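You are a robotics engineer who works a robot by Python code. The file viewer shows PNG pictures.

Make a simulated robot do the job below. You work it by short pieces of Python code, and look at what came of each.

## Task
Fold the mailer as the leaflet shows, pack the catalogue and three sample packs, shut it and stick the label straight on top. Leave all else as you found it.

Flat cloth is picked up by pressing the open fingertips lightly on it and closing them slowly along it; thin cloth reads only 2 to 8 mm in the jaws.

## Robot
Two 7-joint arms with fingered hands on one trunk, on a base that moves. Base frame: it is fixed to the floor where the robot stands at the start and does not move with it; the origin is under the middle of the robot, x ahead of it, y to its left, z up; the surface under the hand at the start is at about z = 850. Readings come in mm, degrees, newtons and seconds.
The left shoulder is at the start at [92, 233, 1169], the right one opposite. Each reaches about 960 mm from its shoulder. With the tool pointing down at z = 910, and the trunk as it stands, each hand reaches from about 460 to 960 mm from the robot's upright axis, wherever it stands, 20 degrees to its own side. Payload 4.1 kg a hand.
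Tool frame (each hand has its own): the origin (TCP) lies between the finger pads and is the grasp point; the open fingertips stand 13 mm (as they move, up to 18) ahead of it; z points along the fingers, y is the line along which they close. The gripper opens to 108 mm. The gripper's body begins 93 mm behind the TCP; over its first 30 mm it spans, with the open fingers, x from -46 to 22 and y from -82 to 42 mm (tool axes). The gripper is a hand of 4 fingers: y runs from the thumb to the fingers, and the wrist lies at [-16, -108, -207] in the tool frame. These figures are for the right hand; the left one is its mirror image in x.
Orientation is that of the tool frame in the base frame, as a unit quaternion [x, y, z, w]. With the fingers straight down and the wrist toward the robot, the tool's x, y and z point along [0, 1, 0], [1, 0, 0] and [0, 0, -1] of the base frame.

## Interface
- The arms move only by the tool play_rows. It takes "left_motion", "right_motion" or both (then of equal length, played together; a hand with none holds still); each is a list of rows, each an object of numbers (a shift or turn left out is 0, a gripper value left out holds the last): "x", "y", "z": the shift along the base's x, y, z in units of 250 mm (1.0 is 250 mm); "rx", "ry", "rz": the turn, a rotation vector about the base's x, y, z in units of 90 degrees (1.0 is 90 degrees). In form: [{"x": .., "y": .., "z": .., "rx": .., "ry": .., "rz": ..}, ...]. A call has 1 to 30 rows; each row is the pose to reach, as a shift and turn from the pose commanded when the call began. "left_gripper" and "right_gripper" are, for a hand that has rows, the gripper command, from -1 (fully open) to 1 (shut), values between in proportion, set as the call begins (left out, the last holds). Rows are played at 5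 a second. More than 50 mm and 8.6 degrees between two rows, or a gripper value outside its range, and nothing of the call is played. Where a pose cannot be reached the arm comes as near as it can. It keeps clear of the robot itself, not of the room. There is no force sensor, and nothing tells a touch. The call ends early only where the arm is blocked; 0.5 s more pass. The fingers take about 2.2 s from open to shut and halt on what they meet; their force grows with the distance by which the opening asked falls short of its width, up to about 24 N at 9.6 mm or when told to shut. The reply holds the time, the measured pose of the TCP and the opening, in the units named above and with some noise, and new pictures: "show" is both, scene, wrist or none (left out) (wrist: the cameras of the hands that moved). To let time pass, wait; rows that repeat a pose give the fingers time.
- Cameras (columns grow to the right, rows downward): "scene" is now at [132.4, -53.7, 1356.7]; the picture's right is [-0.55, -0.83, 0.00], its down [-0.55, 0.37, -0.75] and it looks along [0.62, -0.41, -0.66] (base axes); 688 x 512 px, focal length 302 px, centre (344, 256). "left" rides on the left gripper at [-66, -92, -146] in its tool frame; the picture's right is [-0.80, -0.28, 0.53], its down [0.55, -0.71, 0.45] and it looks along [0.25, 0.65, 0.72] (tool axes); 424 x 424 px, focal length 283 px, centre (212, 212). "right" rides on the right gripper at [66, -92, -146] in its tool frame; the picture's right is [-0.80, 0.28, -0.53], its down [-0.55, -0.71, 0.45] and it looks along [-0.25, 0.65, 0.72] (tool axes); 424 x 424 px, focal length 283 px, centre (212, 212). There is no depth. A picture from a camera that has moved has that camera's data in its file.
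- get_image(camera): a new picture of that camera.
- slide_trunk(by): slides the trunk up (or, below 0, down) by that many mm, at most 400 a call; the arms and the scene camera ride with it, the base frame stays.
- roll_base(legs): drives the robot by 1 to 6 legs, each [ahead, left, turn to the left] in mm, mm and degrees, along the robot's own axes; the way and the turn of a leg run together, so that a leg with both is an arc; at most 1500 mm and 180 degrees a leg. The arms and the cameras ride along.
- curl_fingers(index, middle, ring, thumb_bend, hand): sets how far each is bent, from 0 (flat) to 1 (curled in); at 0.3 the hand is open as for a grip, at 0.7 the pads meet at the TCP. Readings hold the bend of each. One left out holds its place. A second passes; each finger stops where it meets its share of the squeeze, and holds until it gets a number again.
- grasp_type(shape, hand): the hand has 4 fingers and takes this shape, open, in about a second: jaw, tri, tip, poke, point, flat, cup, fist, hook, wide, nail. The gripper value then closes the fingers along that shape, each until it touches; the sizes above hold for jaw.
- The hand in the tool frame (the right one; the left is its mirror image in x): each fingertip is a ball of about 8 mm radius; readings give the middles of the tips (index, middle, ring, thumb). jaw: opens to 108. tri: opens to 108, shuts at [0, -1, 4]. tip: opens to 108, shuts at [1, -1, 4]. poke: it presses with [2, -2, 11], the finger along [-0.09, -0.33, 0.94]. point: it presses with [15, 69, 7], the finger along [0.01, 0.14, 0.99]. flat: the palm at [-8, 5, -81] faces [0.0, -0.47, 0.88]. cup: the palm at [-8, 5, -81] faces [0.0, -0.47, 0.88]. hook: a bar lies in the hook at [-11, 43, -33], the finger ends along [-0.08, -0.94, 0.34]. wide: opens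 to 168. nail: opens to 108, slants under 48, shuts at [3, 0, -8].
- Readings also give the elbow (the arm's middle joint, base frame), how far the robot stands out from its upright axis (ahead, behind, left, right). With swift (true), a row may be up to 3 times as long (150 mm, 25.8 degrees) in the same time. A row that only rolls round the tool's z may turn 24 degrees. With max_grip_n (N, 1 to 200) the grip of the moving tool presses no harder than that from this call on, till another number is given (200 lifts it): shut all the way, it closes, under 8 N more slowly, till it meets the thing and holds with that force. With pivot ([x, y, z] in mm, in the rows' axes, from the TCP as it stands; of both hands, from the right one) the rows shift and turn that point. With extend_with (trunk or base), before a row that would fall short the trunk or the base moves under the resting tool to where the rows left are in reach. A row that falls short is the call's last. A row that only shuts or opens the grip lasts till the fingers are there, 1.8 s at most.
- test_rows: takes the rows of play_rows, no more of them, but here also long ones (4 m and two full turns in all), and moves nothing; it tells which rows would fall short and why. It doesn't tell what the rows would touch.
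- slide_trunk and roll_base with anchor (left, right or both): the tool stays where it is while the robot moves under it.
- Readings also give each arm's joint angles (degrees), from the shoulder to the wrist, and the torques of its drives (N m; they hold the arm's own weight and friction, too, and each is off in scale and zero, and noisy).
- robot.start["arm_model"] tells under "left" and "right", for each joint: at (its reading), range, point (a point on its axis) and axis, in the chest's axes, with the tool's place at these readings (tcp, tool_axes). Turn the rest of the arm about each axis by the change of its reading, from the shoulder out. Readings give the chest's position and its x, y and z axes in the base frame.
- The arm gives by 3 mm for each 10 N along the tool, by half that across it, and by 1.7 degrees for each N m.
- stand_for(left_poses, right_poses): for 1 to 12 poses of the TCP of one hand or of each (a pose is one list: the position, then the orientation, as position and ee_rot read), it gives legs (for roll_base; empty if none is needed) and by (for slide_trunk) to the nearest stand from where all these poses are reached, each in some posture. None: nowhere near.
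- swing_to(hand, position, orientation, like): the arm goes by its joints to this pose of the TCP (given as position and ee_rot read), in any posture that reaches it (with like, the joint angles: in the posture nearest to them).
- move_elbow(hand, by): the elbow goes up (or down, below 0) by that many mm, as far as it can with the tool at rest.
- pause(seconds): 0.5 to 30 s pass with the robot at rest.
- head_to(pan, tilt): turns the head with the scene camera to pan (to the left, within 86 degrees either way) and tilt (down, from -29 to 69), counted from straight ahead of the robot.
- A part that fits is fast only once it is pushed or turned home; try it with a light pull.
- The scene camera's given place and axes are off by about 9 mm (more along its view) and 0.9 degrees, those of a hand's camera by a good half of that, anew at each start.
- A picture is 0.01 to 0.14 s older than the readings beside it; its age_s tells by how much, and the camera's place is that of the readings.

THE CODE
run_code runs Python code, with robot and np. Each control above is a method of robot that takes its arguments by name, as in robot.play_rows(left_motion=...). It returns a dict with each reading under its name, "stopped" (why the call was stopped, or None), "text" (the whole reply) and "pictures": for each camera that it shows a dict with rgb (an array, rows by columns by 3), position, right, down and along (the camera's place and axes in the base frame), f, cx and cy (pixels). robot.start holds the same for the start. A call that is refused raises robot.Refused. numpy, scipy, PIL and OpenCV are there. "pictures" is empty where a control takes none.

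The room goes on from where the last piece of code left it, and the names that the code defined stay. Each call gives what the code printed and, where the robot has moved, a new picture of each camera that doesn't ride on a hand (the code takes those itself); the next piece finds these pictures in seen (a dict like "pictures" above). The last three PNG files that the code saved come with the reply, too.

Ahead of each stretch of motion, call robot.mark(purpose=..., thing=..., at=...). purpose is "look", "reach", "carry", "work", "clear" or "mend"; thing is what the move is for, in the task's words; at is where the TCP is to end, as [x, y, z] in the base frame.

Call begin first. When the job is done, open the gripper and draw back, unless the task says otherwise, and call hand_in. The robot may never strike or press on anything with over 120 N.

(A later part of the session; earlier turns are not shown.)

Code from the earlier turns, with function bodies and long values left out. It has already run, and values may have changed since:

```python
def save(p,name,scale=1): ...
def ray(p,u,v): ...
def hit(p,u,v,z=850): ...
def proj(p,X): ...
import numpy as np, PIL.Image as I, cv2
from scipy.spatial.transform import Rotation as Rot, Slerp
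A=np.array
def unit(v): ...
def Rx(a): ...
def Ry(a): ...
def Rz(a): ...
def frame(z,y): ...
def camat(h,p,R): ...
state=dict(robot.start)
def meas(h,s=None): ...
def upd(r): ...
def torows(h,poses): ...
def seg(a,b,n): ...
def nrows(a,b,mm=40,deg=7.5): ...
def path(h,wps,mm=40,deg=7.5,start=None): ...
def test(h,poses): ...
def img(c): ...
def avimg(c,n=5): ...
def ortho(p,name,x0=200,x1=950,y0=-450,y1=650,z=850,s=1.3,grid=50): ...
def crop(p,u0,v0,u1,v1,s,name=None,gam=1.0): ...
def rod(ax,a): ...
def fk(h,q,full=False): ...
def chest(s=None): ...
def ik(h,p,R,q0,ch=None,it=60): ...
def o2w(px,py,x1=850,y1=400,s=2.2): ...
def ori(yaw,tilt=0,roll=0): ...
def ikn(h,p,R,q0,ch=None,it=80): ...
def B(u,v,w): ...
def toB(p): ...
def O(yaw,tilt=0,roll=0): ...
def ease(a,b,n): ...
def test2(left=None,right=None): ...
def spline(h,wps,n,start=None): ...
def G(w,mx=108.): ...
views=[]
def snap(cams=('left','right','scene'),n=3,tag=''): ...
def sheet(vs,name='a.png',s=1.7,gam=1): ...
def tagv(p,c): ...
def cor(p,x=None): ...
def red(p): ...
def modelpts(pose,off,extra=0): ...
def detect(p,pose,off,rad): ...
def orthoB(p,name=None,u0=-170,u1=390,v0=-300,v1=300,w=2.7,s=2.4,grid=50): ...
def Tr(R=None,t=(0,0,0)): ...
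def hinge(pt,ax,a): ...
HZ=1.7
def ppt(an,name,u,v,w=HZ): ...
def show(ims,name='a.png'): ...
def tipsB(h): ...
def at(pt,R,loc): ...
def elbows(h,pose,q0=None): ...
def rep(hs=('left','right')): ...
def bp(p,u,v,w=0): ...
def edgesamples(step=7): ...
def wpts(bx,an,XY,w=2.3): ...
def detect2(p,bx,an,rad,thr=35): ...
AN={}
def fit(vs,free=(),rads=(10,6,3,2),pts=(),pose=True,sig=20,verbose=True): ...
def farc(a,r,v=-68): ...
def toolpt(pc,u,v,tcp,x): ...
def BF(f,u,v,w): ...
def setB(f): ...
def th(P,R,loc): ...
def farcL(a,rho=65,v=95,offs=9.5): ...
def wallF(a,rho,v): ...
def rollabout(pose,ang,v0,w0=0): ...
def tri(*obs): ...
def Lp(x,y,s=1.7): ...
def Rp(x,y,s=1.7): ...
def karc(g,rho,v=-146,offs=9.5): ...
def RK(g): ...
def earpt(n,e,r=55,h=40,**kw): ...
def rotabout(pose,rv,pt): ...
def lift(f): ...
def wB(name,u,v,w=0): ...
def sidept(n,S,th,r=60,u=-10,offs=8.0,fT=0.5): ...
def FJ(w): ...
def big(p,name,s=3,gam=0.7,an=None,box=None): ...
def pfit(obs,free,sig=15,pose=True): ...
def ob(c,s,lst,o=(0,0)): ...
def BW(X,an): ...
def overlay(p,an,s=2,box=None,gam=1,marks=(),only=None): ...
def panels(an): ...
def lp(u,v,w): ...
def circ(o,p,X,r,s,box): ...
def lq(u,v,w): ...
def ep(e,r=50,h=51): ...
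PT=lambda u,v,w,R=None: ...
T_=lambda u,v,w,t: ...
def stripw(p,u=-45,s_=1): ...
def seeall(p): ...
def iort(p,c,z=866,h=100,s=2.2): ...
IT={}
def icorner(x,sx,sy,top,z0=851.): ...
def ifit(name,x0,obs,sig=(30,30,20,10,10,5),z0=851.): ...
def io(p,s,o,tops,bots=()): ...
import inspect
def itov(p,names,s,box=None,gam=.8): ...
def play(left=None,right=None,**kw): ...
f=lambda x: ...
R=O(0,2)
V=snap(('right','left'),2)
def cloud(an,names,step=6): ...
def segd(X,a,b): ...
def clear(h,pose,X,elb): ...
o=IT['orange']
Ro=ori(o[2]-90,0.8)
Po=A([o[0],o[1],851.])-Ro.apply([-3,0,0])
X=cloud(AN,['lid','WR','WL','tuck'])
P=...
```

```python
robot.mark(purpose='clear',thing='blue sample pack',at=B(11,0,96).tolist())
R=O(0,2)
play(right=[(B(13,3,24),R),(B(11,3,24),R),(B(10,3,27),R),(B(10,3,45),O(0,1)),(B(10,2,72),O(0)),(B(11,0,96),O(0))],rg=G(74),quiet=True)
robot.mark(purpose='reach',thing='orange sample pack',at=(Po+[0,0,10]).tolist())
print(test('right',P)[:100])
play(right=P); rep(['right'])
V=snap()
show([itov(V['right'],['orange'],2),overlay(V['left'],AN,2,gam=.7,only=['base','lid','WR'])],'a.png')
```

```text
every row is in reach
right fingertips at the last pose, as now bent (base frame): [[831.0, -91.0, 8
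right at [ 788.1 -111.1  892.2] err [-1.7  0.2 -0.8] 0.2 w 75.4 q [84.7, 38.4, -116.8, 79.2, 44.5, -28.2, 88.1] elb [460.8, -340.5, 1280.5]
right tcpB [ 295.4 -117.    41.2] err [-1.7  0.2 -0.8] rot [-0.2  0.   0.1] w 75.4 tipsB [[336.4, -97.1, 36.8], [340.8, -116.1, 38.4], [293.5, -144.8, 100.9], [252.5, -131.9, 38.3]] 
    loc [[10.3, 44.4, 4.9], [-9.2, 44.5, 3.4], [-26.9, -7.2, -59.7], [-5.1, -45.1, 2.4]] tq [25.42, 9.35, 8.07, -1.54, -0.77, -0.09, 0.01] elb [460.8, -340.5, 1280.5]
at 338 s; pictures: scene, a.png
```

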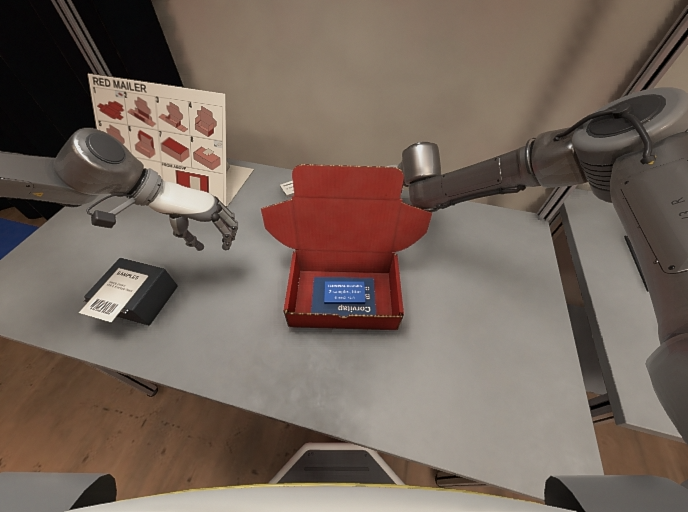

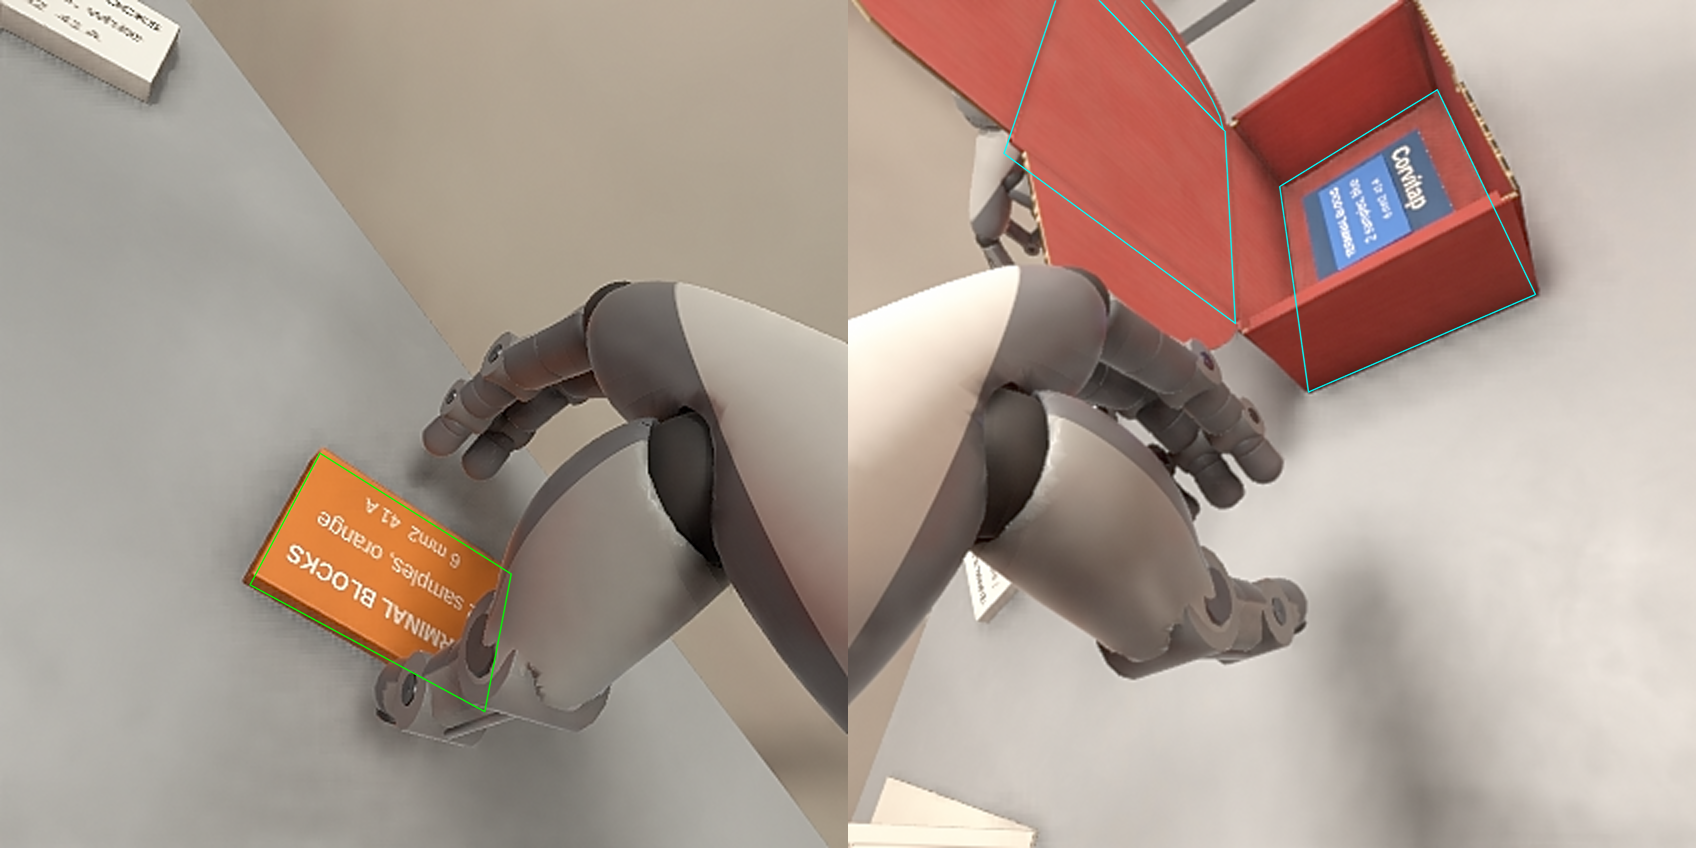

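```python
ifit('orange',IT['orange'],io(V['right'],2,(0,0),[(324,448),(252,574)],[(243,582)]),sig=(10,10,3,.3,.5,.5))
o=IT['orange']; Ro=ori(o[2]-90,0.8); Po=A([o[0],o[1],851.])-Ro.apply([-3,0,0])
print(clear('right',meas('right'),X,state['right_elbow']))
print(clear('right',(Po+[0,0,10],Ro),X,A(state['right_elbow'])+[5,5,-28]))
show([overlay(V['scene'],AN,7,(370,120,540,260),gam=.7,only=['WR','lid','tuck'],marks=[meas('right')[0]+meas('right')[1].apply([-16,-108,-207])])],'a.png')
```

```text
orange [792.5, -113.4, 102.4, 95.3, 55.8, 10.0] res [0.2, 0.2, 0.3]
{'fore': np.float64(41.4793215102376), 'wrist': np.float64(39.41780914074788), 'palm': np.float64(88.82058099418109), 'cam': np.float64(64.68725284767898)}
{'fore': np.float64(25.443743277053912), 'wrist': np.float64(34.583379149654306), 'palm': np.float64(96.13679108321247), 'cam': np.float64(73.78939363887827)}
at 338 s; pictures: a.png
```

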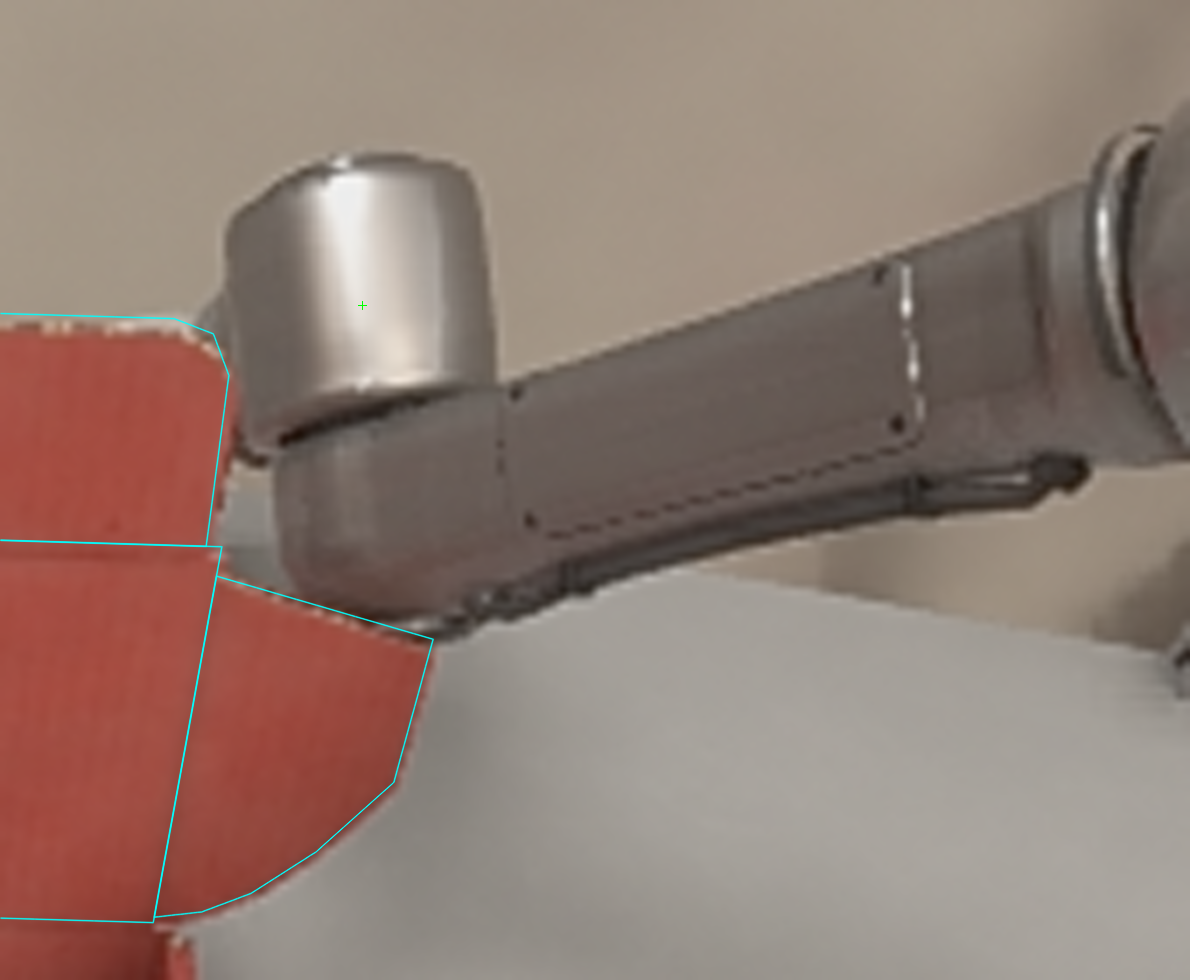

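```python
def armpts(h,pose,q0=None):
    q,er=ik(h,pose[0],pose[1],q0 if q0 is not None else state[h+'_joint angles']); c_,C=chest(); P_,Rm,pts,axs=fk(h,q,True)
    return c_+pts@C.T,axs@C.T,q,er
pts,axs,q,er=armpts('right',meas('right'))
print(toB(pts[5]).round(),axs[5].round(2),toB(pts[4]).round(),axs[4].round(2))
mk=[pts[5]+axs[5]*d for d in (-100,-75,-50,-25,0,25,50)]+[pts[4]]
show([overlay(V['scene'],None,7,(370,120,540,260),gam=.7,marks=mk)],'a.png')
def cyl(X,c0,ax,h0,h1,r):
    d=X-c0; t=d@ax; rad=np.linalg.norm(d-t[:,None]*ax,axis=1)
    return np.hypot(np.maximum(0,np.maximum(h0-t,t-h1)),np.maximum(0,rad-r)).min()
for pose in (meas('right'),(Po+[0,0,10],Ro)):
    pts,axs,q,er=armpts('right',pose); print(q.round(),cyl(X,pts[5],axs[5],-90,45,45),cyl(X,pts[5],axs[5],-45,90,45))
for e,q in elbows('right',(Po+[0,0,10],Ro))[::3]:
    pts,axs,q,er=armpts('right',(Po+[0,0,10],Ro),q); print(e,q.round(),round(cyl(X,pts[5],axs[5],-90,45,45)),round(cyl(X,pts[5],axs[5],-45,90,45)))
```

```text
[ 191. -157.  247.] [0.78 0.15 0.61] [  41. -294.  362.] [ 0.43  0.58 -0.69]
[  85.   38. -117.   79.   45.  -28.   88.] 0.4606822969445261 36.18645318465853
[  81.   36. -116.   74.   43.  -27.   89.] 0.0 30.913416736271408
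[ 357. -199. 1009.] [ 42.   2.  -7.  65.   5. -67.   9.] 19 34
[ 361. -226. 1011.] [ 42.   6. -15.  66.  10. -66.  14.] 15 32
[ 353. -161. 1014.] [ 44.  -5.   5.  63.  -3. -67.   0.] 27 37
[ 370. -264. 1022.] [ 43.  13. -27.  68.  17. -64.  23.] 8 30
[ 374. -277. 1028.] [ 44.  16. -31.  69.  20. -63.  26.] 6 29
[ 355. -105. 1038.] [ 49. -14.  26.  61. -15. -64. -12.] 40 42
[ 386. -310. 1050.] [ 47.  22. -42.  70.  26. -60.  35.] 2 29
[ 391. -319. 1060.] [ 48.  24. -46.  71.  28. -59.  38.] 1 29
[ 401. -335. 1080.] [ 51.  28. -54.  72.  32. -56.  44.] 0 29
[ 415. -352. 1115.] [ 56.  32. -67.  73.  37. -51.  52.] 0 31
[ 430. -359. 1152.] [ 62.  35. -79.  74.  40. -45.  61.] 0 33
[ 443. -357. 1189.] [ 69.  37. -92.  74.  43. -39.  70.] 0 36
[ 455. -347. 1223.] [  75.   37. -104.   74.   44.  -33.   79.] 0 33
[ 466. -325. 1261.] [  83.   35. -120.   74.   42.  -25.   93.] 0 30
[ 472. -305. 1282.] [  87.   33. -130.   73.   38.  -19.  105.] 0 29
[ 475. -287. 1296.] [  90.   30. -138.   72.   32.  -14.  118.] 8 29
[ 477. -274. 1304.] [  92.   28. -144.   70.   24.  -11.  130.] 23 32
at 338 s; pictures: a.png
```

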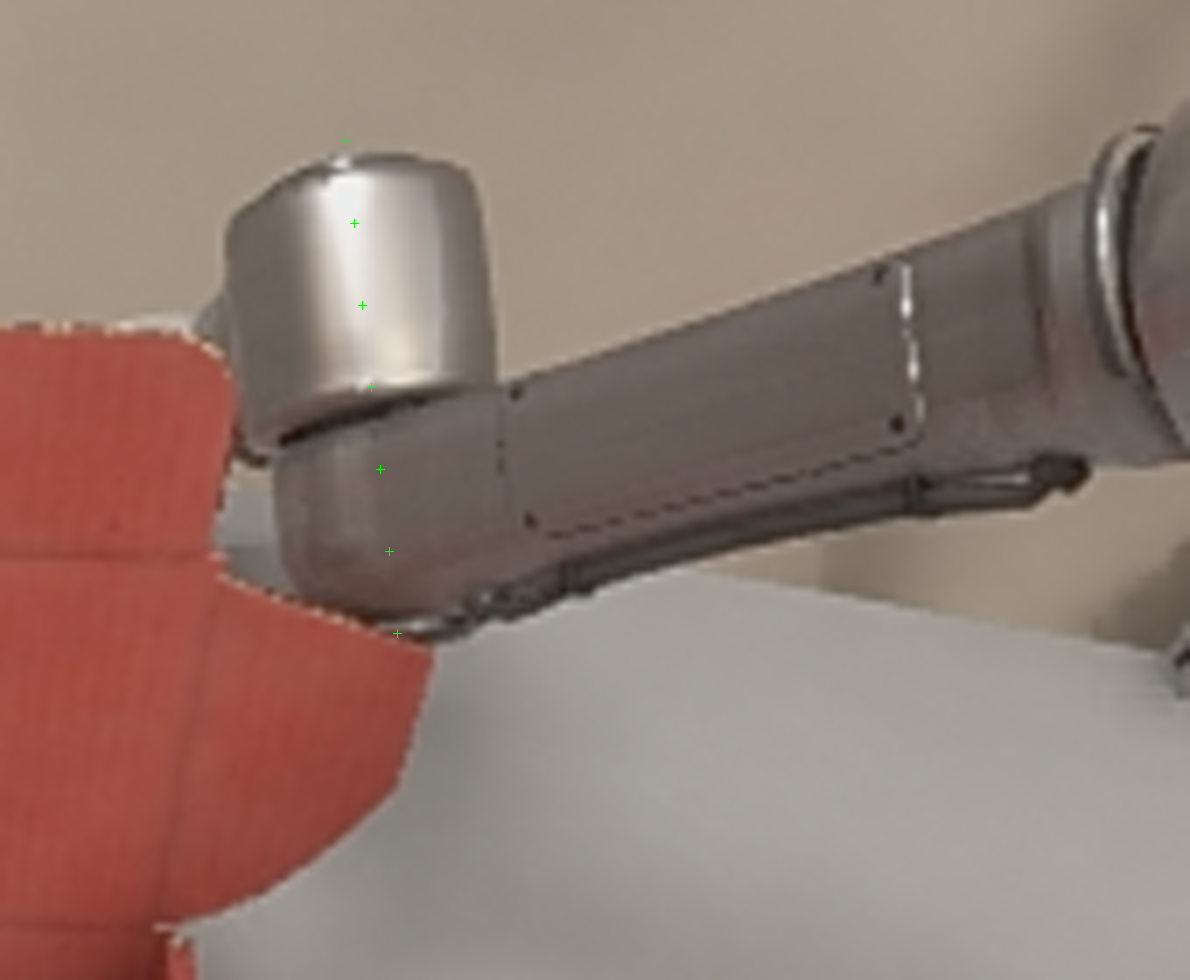

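```python
def clear2(h,pose,X,q0=None):
    pts,axs,q,er=armpts(h,pose,q0); s=1 if h=='right' else -1; a=axs[5]*SG[h]; p,R=pose; L=lambda x,y,z:p+R.apply([s*x,y,z])
    d=dict(hous=cyl(X,pts[5],a,-95,-28,38),wr=cyl(X,pts[5],a,-28,42,44),fore=segd(X,pts[5]-62*a-30*axs[4],pts[4]-25*a)-42,palm=segd(X,L(-16,-85,-175),L(-12,20,-95))-38,cam=segd(X,L(66,-92,-146),L(20,-80,-170))-24)
    return {k:int(v) for k,v in d.items()},q,er
SG={'right':1,'left':1}
print(clear2('right',meas('right'),X)[0])
for dy in (0,10,20):
    for roll in (0,-8,8,-15,15):
        R=ori(o[2]-90+dy,0.8,roll); d,q,er=clear2('right',(Po+[0,0,10],R),X); print(dy,roll,d,toB(Po+R.apply([-16,-108,-207])).round(),round(er))
```

```text
{'hous': 0, 'wr': 45, 'fore': 2, 'palm': 74, 'cam': 64}
0 0 {'hous': 0, 'wr': 46, 'fore': -13, 'palm': 78, 'cam': 73} [ 194. -154.  205.] 0
0 -8 {'hous': 0, 'wr': 33, 'fore': -20, 'palm': 73, 'cam': 71} [ 188. -126.  206.] 0
0 8 {'hous': 2, 'wr': 56, 'fore': 0, 'palm': 83, 'cam': 76} [ 199. -182.  201.] 0
0 -15 {'hous': 0, 'wr': 27, 'fore': -27, 'palm': 69, 'cam': 70} [ 183. -101.  203.] 0
0 15 {'hous': 12, 'wr': 63, 'fore': 15, 'palm': 89, 'cam': 79} [ 204. -206.  194.] 0
10 0 {'hous': 3, 'wr': 56, 'fore': 0, 'palm': 85, 'cam': 67} [ 202. -172.  205.] 0
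10 -8 {'hous': 0, 'wr': 41, 'fore': -14, 'palm': 76, 'cam': 61} [ 191. -145.  206.] 0
10 8 {'hous': 16, 'wr': 72, 'fore': 15, 'palm': 94, 'cam': 73} [ 212. -198.  201.] 0
10 -15 {'hous': 0, 'wr': 26, 'fore': -23, 'palm': 68, 'cam': 57} [ 182. -121.  203.] 0
10 15 {'hous': 31, 'wr': 83, 'fore': 30, 'palm': 105, 'cam': 80} [ 221. -221.  194.] 0
20 0 {'hous': 16, 'wr': 70, 'fore': 14, 'palm': 94, 'cam': 64} [ 213. -188.  205.] 0
20 -8 {'hous': 3, 'wr': 49, 'fore': -2, 'palm': 81, 'cam': 55} [ 198. -163.  206.] 0
20 8 {'hous': 36, 'wr': 87, 'fore': 33, 'palm': 108, 'cam': 74} [ 228. -212.  201.] 0
20 -15 {'hous': 0, 'wr': 32, 'fore': -16, 'palm': 70, 'cam': 49} [ 185. -142.  203.] 0
20 15 {'hous': 73, 'wr': 99, 'fore': 59, 'palm': 123, 'cam': 83} [ 241. -233.  194.] 0
at 338 s; pictures: none, as the robot has not moved
```

```python
Ro=ori(o[2]-90+14,0.8,6); Po=A([o[0]+1,o[1],851.])-Ro.apply([-3,0,3])*[1,1,0]
P=[(Po+[-1,0,40],ori(o[2]-90+6,0.8,3)),(Po+[0,0,33],ori(o[2]-90+12,0.8,5.5)),(Po+[0,0,24],Ro),(Po+[0,0,15],Ro),(Po+[0,0,11],Ro)]
print([min(clear2('right',q,X)[0].values()) for q in P])
play(right=P,quiet=True); rep(['right'])
V=snap(('right','scene'),2); show([itov(V['right'],['orange'],2),overlay(V['scene'],AN,5,(370,120,540,260),gam=.7,only=['WR','lid','tuck'])],'a.png')
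```

```text
[8, 17, 18, 18, 18]
right tcpB [ 301.4 -117.9   11.7] err [ 1.9 -0.9  0.7] rot [-0.1 -0.3 -0.1] w 75.0 tipsB [[337.0, -89.2, 8.6], [345.5, -106.8, 8.2], [308.0, -151.0, 68.3], [262.8, -141.5, 8.0]] 
    loc [[10.3, 44.4, 4.9], [-9.2, 44.5, 3.4], [-26.9, -7.2, -59.7], [-5.1, -45.1, 2.4]] tq [24.69, 9.55, 6.12, -0.92, -0.2, 0.21, -0.08] elb [464.6, -330.2, 1265.6]
at 339 s; pictures: scene, a.png
```

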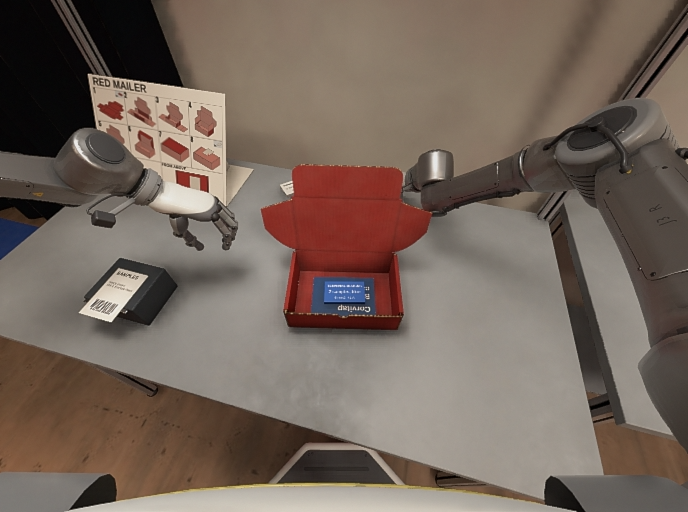

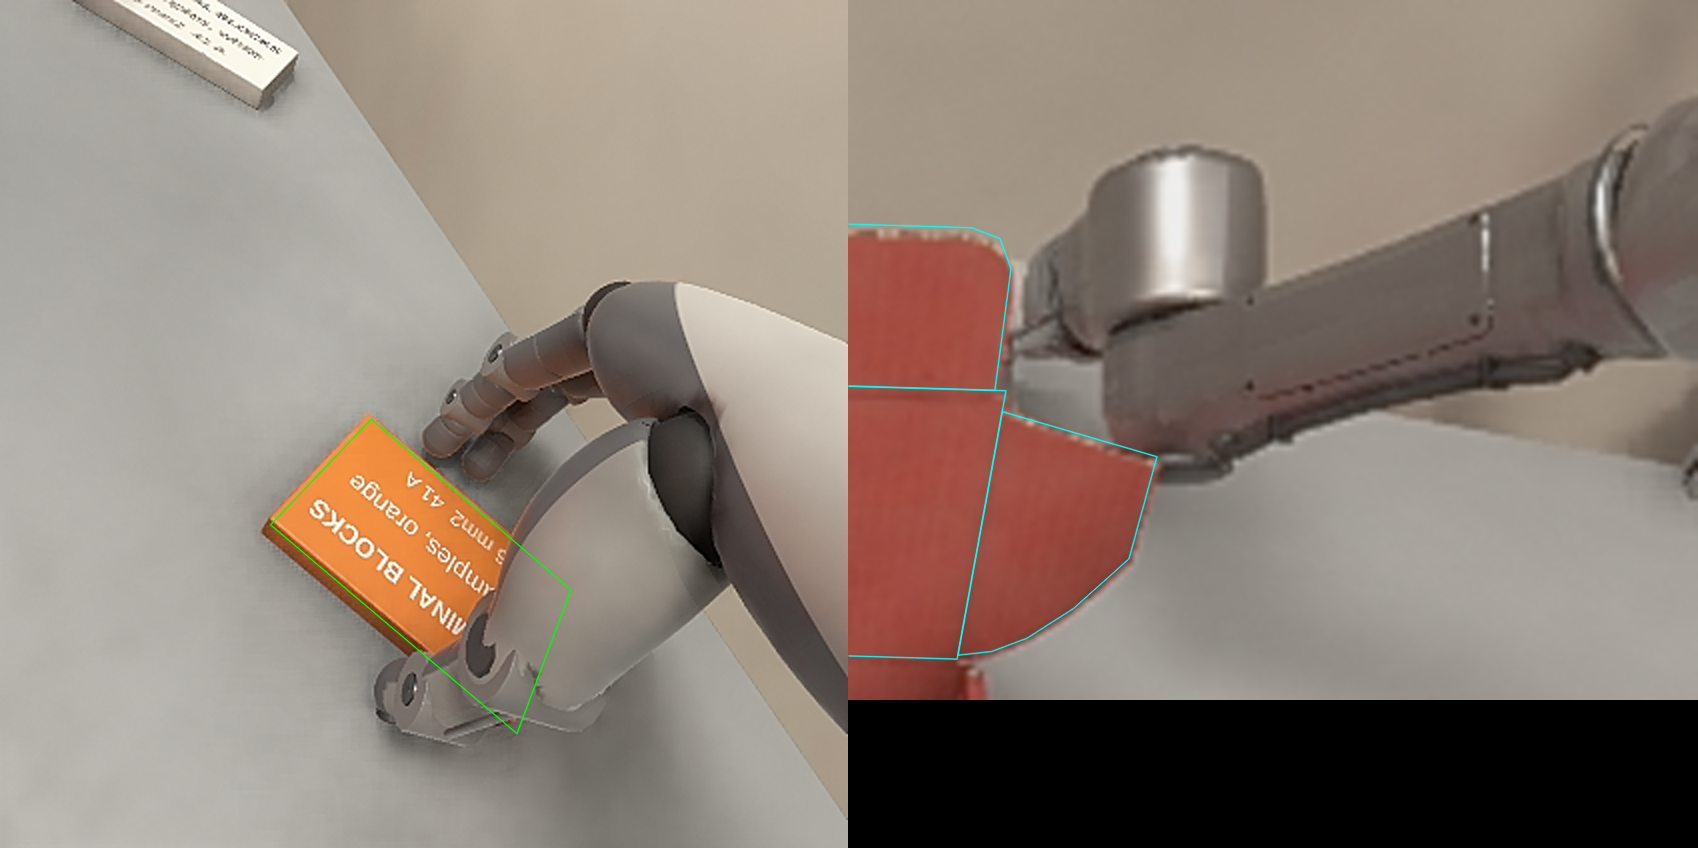

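```python
Vw=V['right']
play(right=[(Po+[0,0,11],Ro)]*4,rg=1,max_grip_n=12,quiet=True); rep(['right'])
robot.mark(purpose='carry',thing='orange sample pack',at=B(12,3,34).tolist())
if 45<state['right_gripper_width']<62:
    play(right=[(Po+[0,-k,d],Ro) for k,d in ((0,13),(0,17),(2,24),(6,34))],quiet=True); rep(['right'])
V=snap(('right',),2); show([crop(V['right'],105,190,285,370,5,gam=.7),crop(Vw,20,0,170,70,6,gam=1)],'a.png')
```

```text
right tcpB [ 301.9 -116.6   12. ] err [2.3 0.4 1. ] rot [-0.3 -0.3 -0.2] w 57.8 tipsB [[331.1, -91.5, 9.5], [334.0, -110.8, 7.6], [308.4, -149.5, 68.7], [267.5, -135.7, 7.1]] 
    loc [[9.9, 37.1, 4.1], [-8.9, 31.5, 4.1], [-26.9, -7.2, -59.7], [-3.1, -39.3, 3.9]] tq [23.63, 9.55, 5.41, -1.02, -0.37, 0.06, -0.08] elb [464.6, -330.2, 1265.6]
right tcpB [ 298.1 -121.4   35. ] err [-1.4  1.6  1. ] rot [-0.2 -0.4 -0.2] w 51.9 tipsB [[325.1, -97.0, 33.2], [329.6, -115.6, 30.5], [306.4, -155.1, 103.4], [265.8, -140.1, 30.7]] 
    loc [[10.3, 34.8, 3.5], [-8.6, 30.9, 4.3], [-27.1, -5.5, -71.5], [-3.5, -37.2, 3.3]] tq [26.6, 10.28, 6.68, -2.49, -0.33, 0.38, -0.11] elb [461.6, -339.8, 1287.6]
at 343 s; pictures: scene, a.png
```

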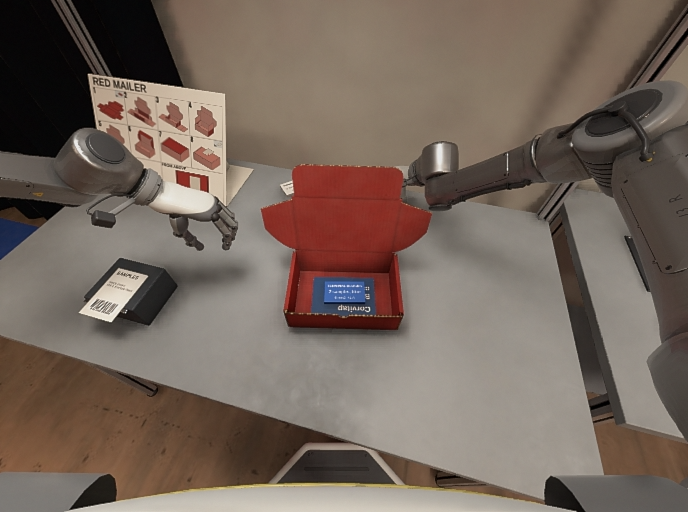

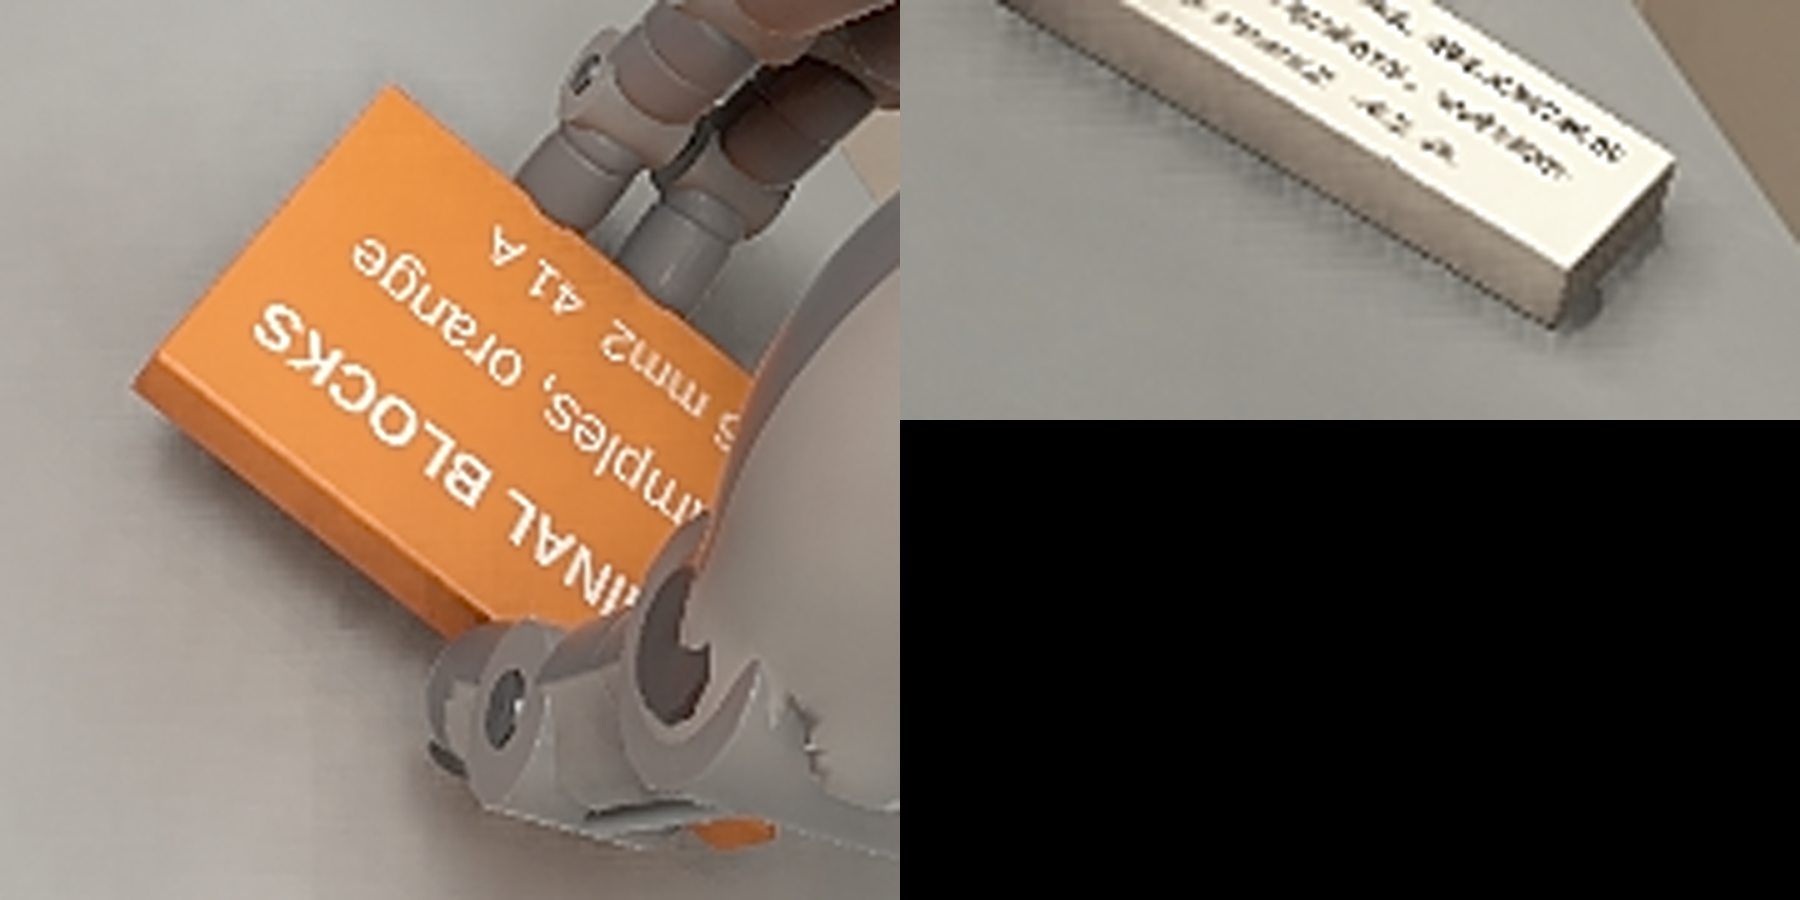

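```python
ifit('white',IT['white'],io(Vw,6,(20,0),[(665,268),(775,158)],[(652,330)])+io(V['scene'] if 'scene' in V else views[[i for i,p in enumerate(views) if p['cam']=='scene'][-1]],1,(0,0),[]),sig=(5,5,2,.01,.01,.01))
ps=[p for p in views if p['cam']=='scene'][-1]
pts,axs,q,er=armpts('left',meas('left'))
mk=[pts[5]+axs[5]*d for d in (0,25,50,75,100)]
LF=A([[781+(870-781)*t+s*0.22*z,374+(768-374)*t,851+z] for t in np.linspace(0,1,30) for z in np.linspace(0,300,20) for s in (1,)])
show([overlay(ps,None,4,(0,60,320,290),gam=.7,marks=mk+list(LF[[0,19,-20,-1]]))],'a.png')
Ro2=O(14,0.8,6)
P=spline('right',[(B(292,-175,72),O(26,0.8,6)),(B(235,-255,100),O(20,0.8,6)),(B(110,-275,112),O(14,0.8,6)),(B(28,-200,116),Ro2),(B(14,-80,112),Ro2),(B(12,-8,80),Ro2),(B(12,3,52),Ro2)],26)
q0=None
for pz in P[::2]:
    d,q0,er=clear2('right',pz,X,q0); print(toB(pz[0]).round(),d,q0.round()[2:4])
print(test('right',P)[:150])
```

```text
white [888.5, 168.7, 122.7, 96.3, 57.7, 9.7] res [0.9, 0.1, 0.5]
[ 299. -135.   44.] {'hous': 29, 'wr': 94, 'fore': 38, 'palm': 99, 'cam': 66} [-128.   74.]
[ 295. -165.   66.] {'hous': 48, 'wr': 108, 'fore': 68, 'palm': 109, 'cam': 63} [-132.   78.]
[ 281. -201.   84.] {'hous': 73, 'wr': 120, 'fore': 99, 'palm': 120, 'cam': 61} [-130.   83.]
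[ 252. -241.   96.] {'hous': 104, 'wr': 132, 'fore': 132, 'palm': 126, 'cam': 61} [-123.   91.]
[ 205. -271.  104.] {'hous': 144, 'wr': 148, 'fore': 167, 'palm': 121, 'cam': 73} [-117.  101.]
[ 147. -282.  110.] {'hous': 174, 'wr': 168, 'fore': 201, 'palm': 101, 'cam': 96} [-111.  113.]
[  88. -265.  113.] {'hous': 192, 'wr': 177, 'fore': 226, 'palm': 67, 'cam': 124} [-107.  124.]
[  42. -224.  115.] {'hous': 203, 'wr': 176, 'fore': 234, 'palm': 36, 'cam': 152} [-106.  133.]
[  19. -173.  117.] {'hous': 203, 'wr': 174, 'fore': 227, 'palm': 23, 'cam': 162} [-105.  138.]
[  14. -119.  116.] {'hous': 196, 'wr': 155, 'fore': 210, 'palm': 26, 'cam': 157} [-104.  138.]
[ 14. -66. 110.] {'hous': 189, 'wr': 141, 'fore': 197, 'palm': 26, 'cam': 153} [-103.  136.]
[ 12. -23.  95.] {'hous': 183, 'wr': 139, 'fore': 186, 'palm': 25, 'cam': 152} [-102.  133.]
[12. -2. 67.] {'hous': 179, 'wr': 136, 'fore': 173, 'palm': 22, 'cam': 149} [-103.  129.]
every row is in reach
right fingertips at the last pose, as now bent (base frame): [[533.0, 22.0, 901.0], [535.0, 3.0, 899.0], [505.0, -31.0, 971.0],
at 343 s; pictures: scene, a.png
```

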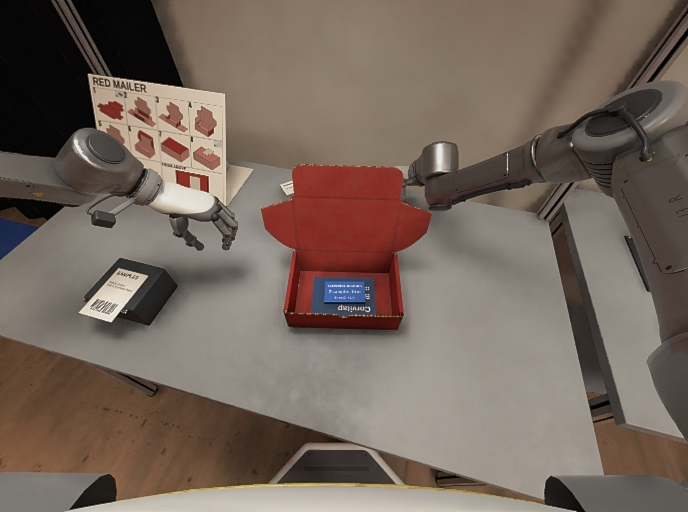

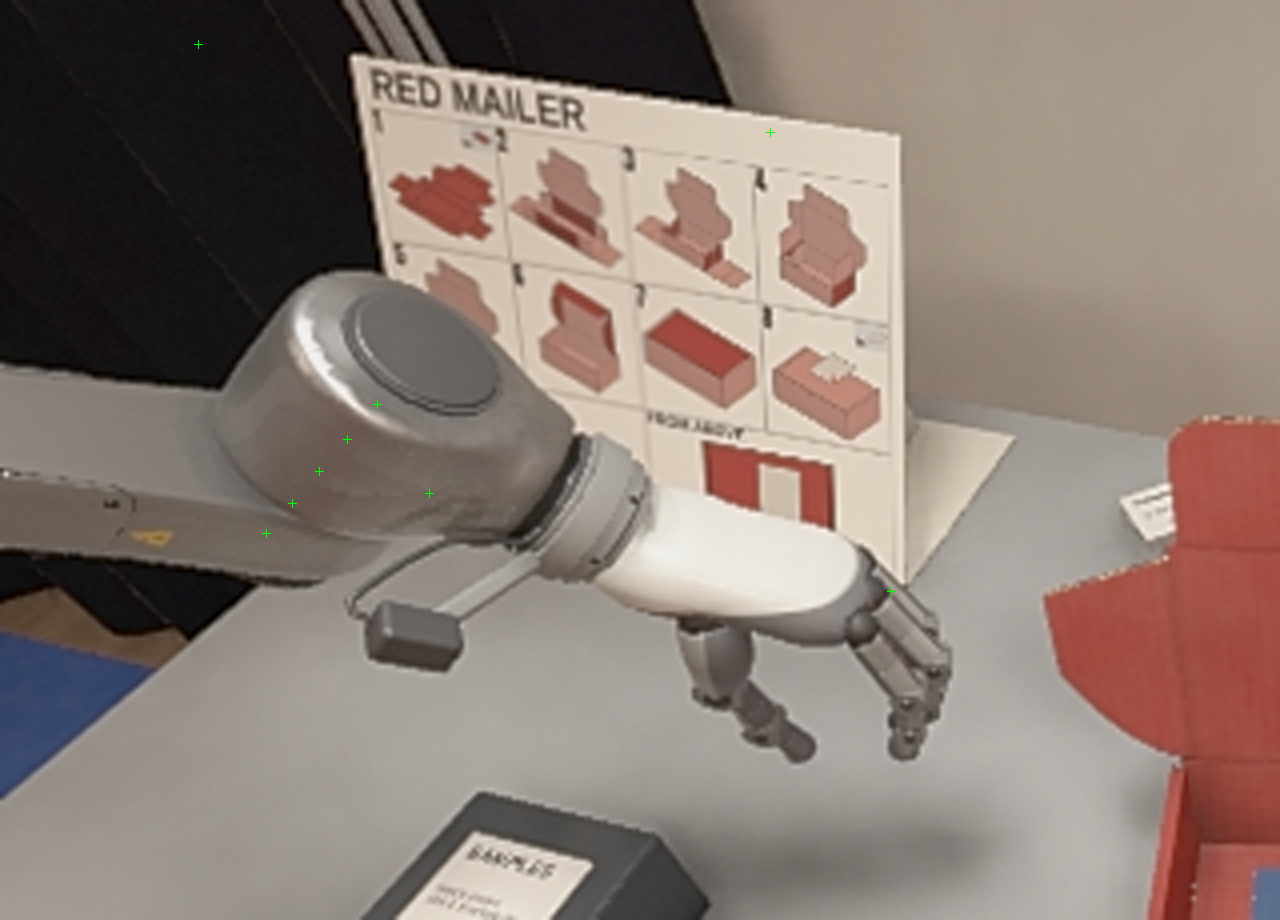

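```python
SG['left']=-1
cs_=cor(ps)
b0=hit(cs_,905/4,60+585/4,851); f0=hit(cs_,1015/4,60+438/4,851); t0=hit(cs_,900/4,60+137/4,1135); t1=hit(cs_,352/4,60+56/4,1135)
print(b0,f0,t0,t1)
LF=A([b0+(t0-b0)*z+(t1-t0)*t for t in np.linspace(0,1,40) for z in np.linspace(0,1,40)])
w=IT['white']; ax=Rz(w[2]-180).apply([1,0,0])
ti,tt=A([-9,61,4.]),A([7,-61,2.])
def pinch(dirn,roll):
    # rotation that lays the thumb->index line along dirn (horizontal), leaning by roll about it
    d=(ti-tt)/np.linalg.norm(ti-tt); Rl=Rot.align_vectors([[0,1,0],[0,0,1]],[d,[0,0,1]],weights=[100,1])[0]
    return ori(dirn,0,roll)*Rl
mid=(ti+tt)/2
Rw=pinch(w[2]-180,34); Pw=A([w[0],w[1],851.])-Rw.apply(mid)
PL=spline('left',[(A([640,285,985]),pinch(-68,14)),(A([770,262,955]),pinch(-60,28)),(A([860,195,915]),Rw),(Pw+[0,0,38],Rw)],26)
q0=None
for pz in PL[::2]+[PL[-1],(Pw+[0,0,7],Rw)]:
    d,q1,er=clear2('left',pz,X,q0); d2,q0,er=clear2('left',pz,LF,q0); tip=min(np.linalg.norm(X-(pz[0]+pz[1].apply(ti)),axis=1).min(),np.linalg.norm(LF-(pz[0]+pz[1].apply(tt)),axis=1).min())
    print(pz[0].round(),d,min(d2.values()),round(tip),q0.round()[3],round(er))
print(test('left',PL+[(Pw+[0,0,7],Rw)])[:250])
```

```text
[788.07028779 365.71413021 851.        ] [970.53055972 323.71558532 851.        ] [ 882.81210605  312.75662343 1135.        ] [ 966.60432321  698.13716454 1135.        ]
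[536. 282. 991.] {'hous': 243, 'wr': 214, 'fore': 228, 'palm': 62, 'cam': 203} 269 53 102.0 0
[560. 283. 990.] {'hous': 239, 'wr': 210, 'fore': 225, 'palm': 59, 'cam': 195} 251 44 101.0 0
[588. 284. 989.] {'hous': 233, 'wr': 203, 'fore': 219, 'palm': 58, 'cam': 182} 228 54 99.0 0
[620. 285. 987.] {'hous': 224, 'wr': 192, 'fore': 211, 'palm': 64, 'cam': 163} 203 80 97.0 0
[656. 285. 983.] {'hous': 211, 'wr': 177, 'fore': 200, 'palm': 75, 'cam': 139} 175 115 93.0 0
[693. 282. 976.] {'hous': 195, 'wr': 159, 'fore': 187, 'palm': 91, 'cam': 114} 145 152 88.0 0
[731. 275. 966.] {'hous': 176, 'wr': 137, 'fore': 172, 'palm': 107, 'cam': 90} 120 118 83.0 0
[766. 264. 956.] {'hous': 155, 'wr': 113, 'fore': 155, 'palm': 112, 'cam': 69} 103 88 78.0 0
[798. 246. 946.] {'hous': 138, 'wr': 98, 'fore': 143, 'palm': 112, 'cam': 62} 99 71 71.0 0
[826. 226. 935.] {'hous': 123, 'wr': 89, 'fore': 133, 'palm': 110, 'cam': 67} 104 75 64.0 0
[848. 206. 923.] {'hous': 113, 'wr': 87, 'fore': 122, 'palm': 113, 'cam': 80} 98 93 57.0 0
[867. 188. 910.] {'hous': 109, 'wr': 91, 'fore': 110, 'palm': 121, 'cam': 97} 88 115 49.0 0
[882. 174. 897.] {'hous': 113, 'wr': 100, 'fore': 98, 'palm': 133, 'cam': 112} 83 134 40.0 0
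[888. 168. 892.] {'hous': 115, 'wr': 105, 'fore': 90, 'palm': 139, 'cam': 119} 82 143 36.0 0
[888. 168. 861.] {'hous': 115, 'wr': 105, 'fore': 74, 'palm': 142, 'cam': 123} 83 151 28.0 0
every row is in reach
left fingertips at the last pose, as now bent (base frame): [[900.0, 145.0, 854.0], [912.0, 154.0, 865.0], [922.0, 163.0, 879.0], [875.0, 190.0, 857.0]]
at 343 s; pictures: scene
```

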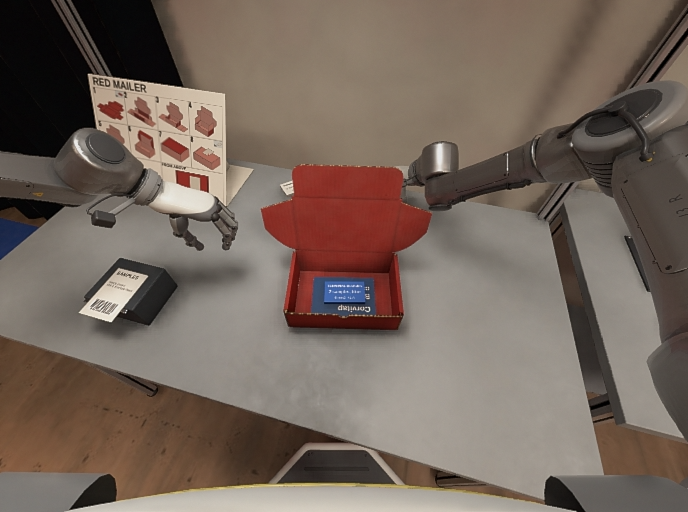

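```python
r=robot.grasp_type(shape='tip',hand='left'); upd(r); print(state['left_fingertips'],state['left_gripper_width'])
F_=A(state['left_fingertips']); ti=A([F_[0,0],61,4.]); tt=A([F_[3,0],-61,2.]); mid=(ti+tt)/2; print(ti,tt)
Rw=pinch(w[2]-180,34); Pw=A([w[0],w[1],851.])-Rw.apply(mid)
PL=spline('left',[(A([640,288,985]),pinch(-68,14)),(A([770,260,955]),pinch(-60,28)),(A([860,195,917]),Rw),(Pw+[0,0,40],Rw)],26)
robot.mark(purpose='carry',thing='orange sample pack',at=B(12,3,34).tolist())
play(left=PL,right=P,lg=-1); rep()
V=snap()
show([itov(V['left'],['white'],2),overlay(V['right'],AN,2,gam=.7,only=['base'])],'a.png')
```

```text
[[-1.4, 60.6, 3.5], [8.5, -3.6, -45.8], [26.5, -9.1, -54.9], [6.6, -60.1, 3.0]] 103.3
[-1.4 61.   4. ] [  6.6 -61.    2. ]
left at [885.9 163.6 891.6] err [ 0.6 -2.9 -0.4] 0.3 w 102.1 q [77.6, 26.7, -117.5, 37.3, -19.7, 6.2, 96.3] elb [443.3, 306.9, 1209.6]
right at [503.3   3.1 902.1] err [ 0.6 -0.8 -0.9] 0.2 w 52.0 q [72.8, 41.3, -105.7, 127.4, 16.5, -70.3, 113.9] elb [437.7, -380.7, 1219.1]
left tcpB [397.9 156.   40.6] err [ 0.5 -2.9 -0.4] rot [-0.2  0.2 -0.1] w 102.1 tipsB [[433.5, 106.1, 40.7], [377.7, 150.3, 88.0], [381.4, 159.3, 104.3], [369.3, 210.9, 39.9]] 
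    loc [[-0.6, 61.2, 3.3], [9.8, -4.2, -50.7], [25.7, -8.7, -60.0], [7.4, -61.5, 1.9]] tq [43.19, 6.52, 3.55, 0.16, 0.46, -0.76, -0.23] elb [443.3, 306.9, 1209.6]
right tcpB [12.6  2.2 51.1] err [ 0.6 -0.8 -0.9] rot [ 0.1 -0.1  0.1] w 52.0 tipsB [[43.8, 21.0, 49.3], [43.3, 1.3, 46.9], [14.5, -32.9, 119.2], [-22.6, -10.7, 46.6]] 
    loc [[10.3, 34.8, 3.5], [-8.8, 29.5, 3.8], [-27.1, -5.5, -71.5], [-4.3, -37.3, 3.4]] tq [19.02, 7.62, 8.53, 4.31, -1.48, -0.33, 0.0] elb [437.7, -380.7, 1219.1]
at 350 s; pictures: scene, a.png
```

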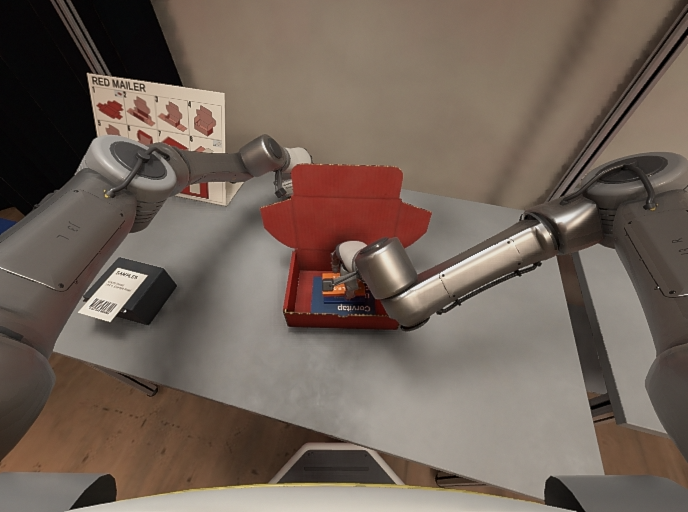

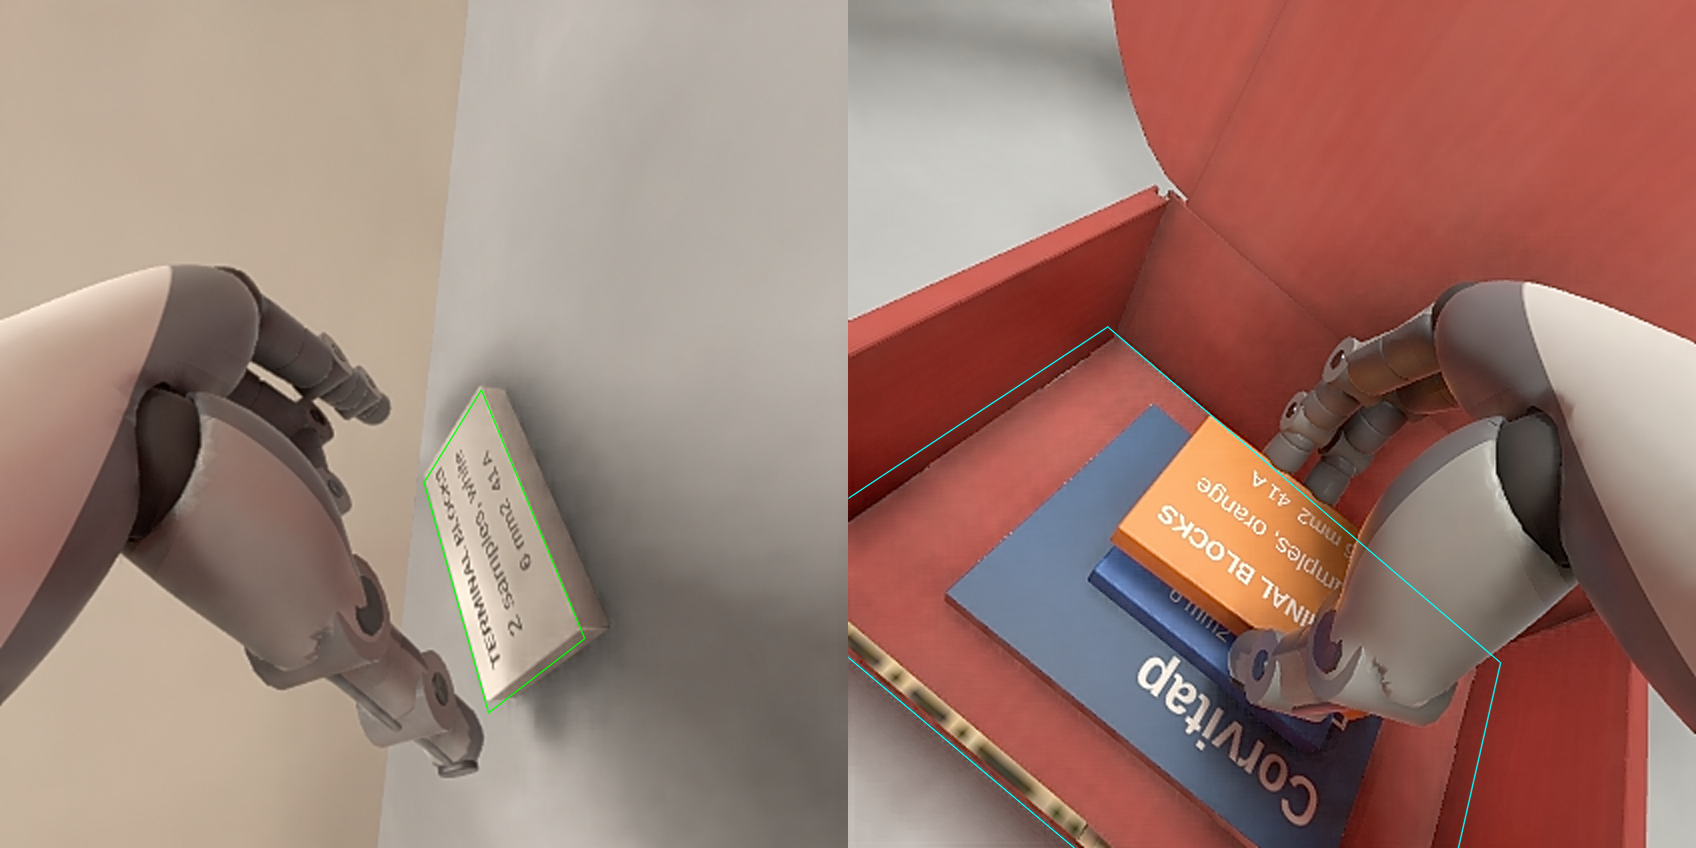

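```python
show([crop(V['left'],200,180,320,370,6,gam=1.0)],'a.png')
x0=IT['white'].copy(); x0[3:]=[95,55.5,10]
ob_=io(V['left'],2,(0,0),[(481,386),(423,477),(578,626),(489,704)],[(502,389),(608,626)])
for z0 in (849,851): ifit('white',x0,ob_,sig=(10,10,5,3,3,1),z0=z0)
```

```text
white [891.7, 166.1, 122.9, 96.7, 57.2, 10.2] res [0.8, 0.5, 1.3, 1.1, 0.3, 0.3]
white [888.9, 166.2, 122.9, 95.3, 56.3, 10.1] res [0.9, 0.4, 1.3, 1.1, 0.3, 0.3]
at 350 s; pictures: a.png
```

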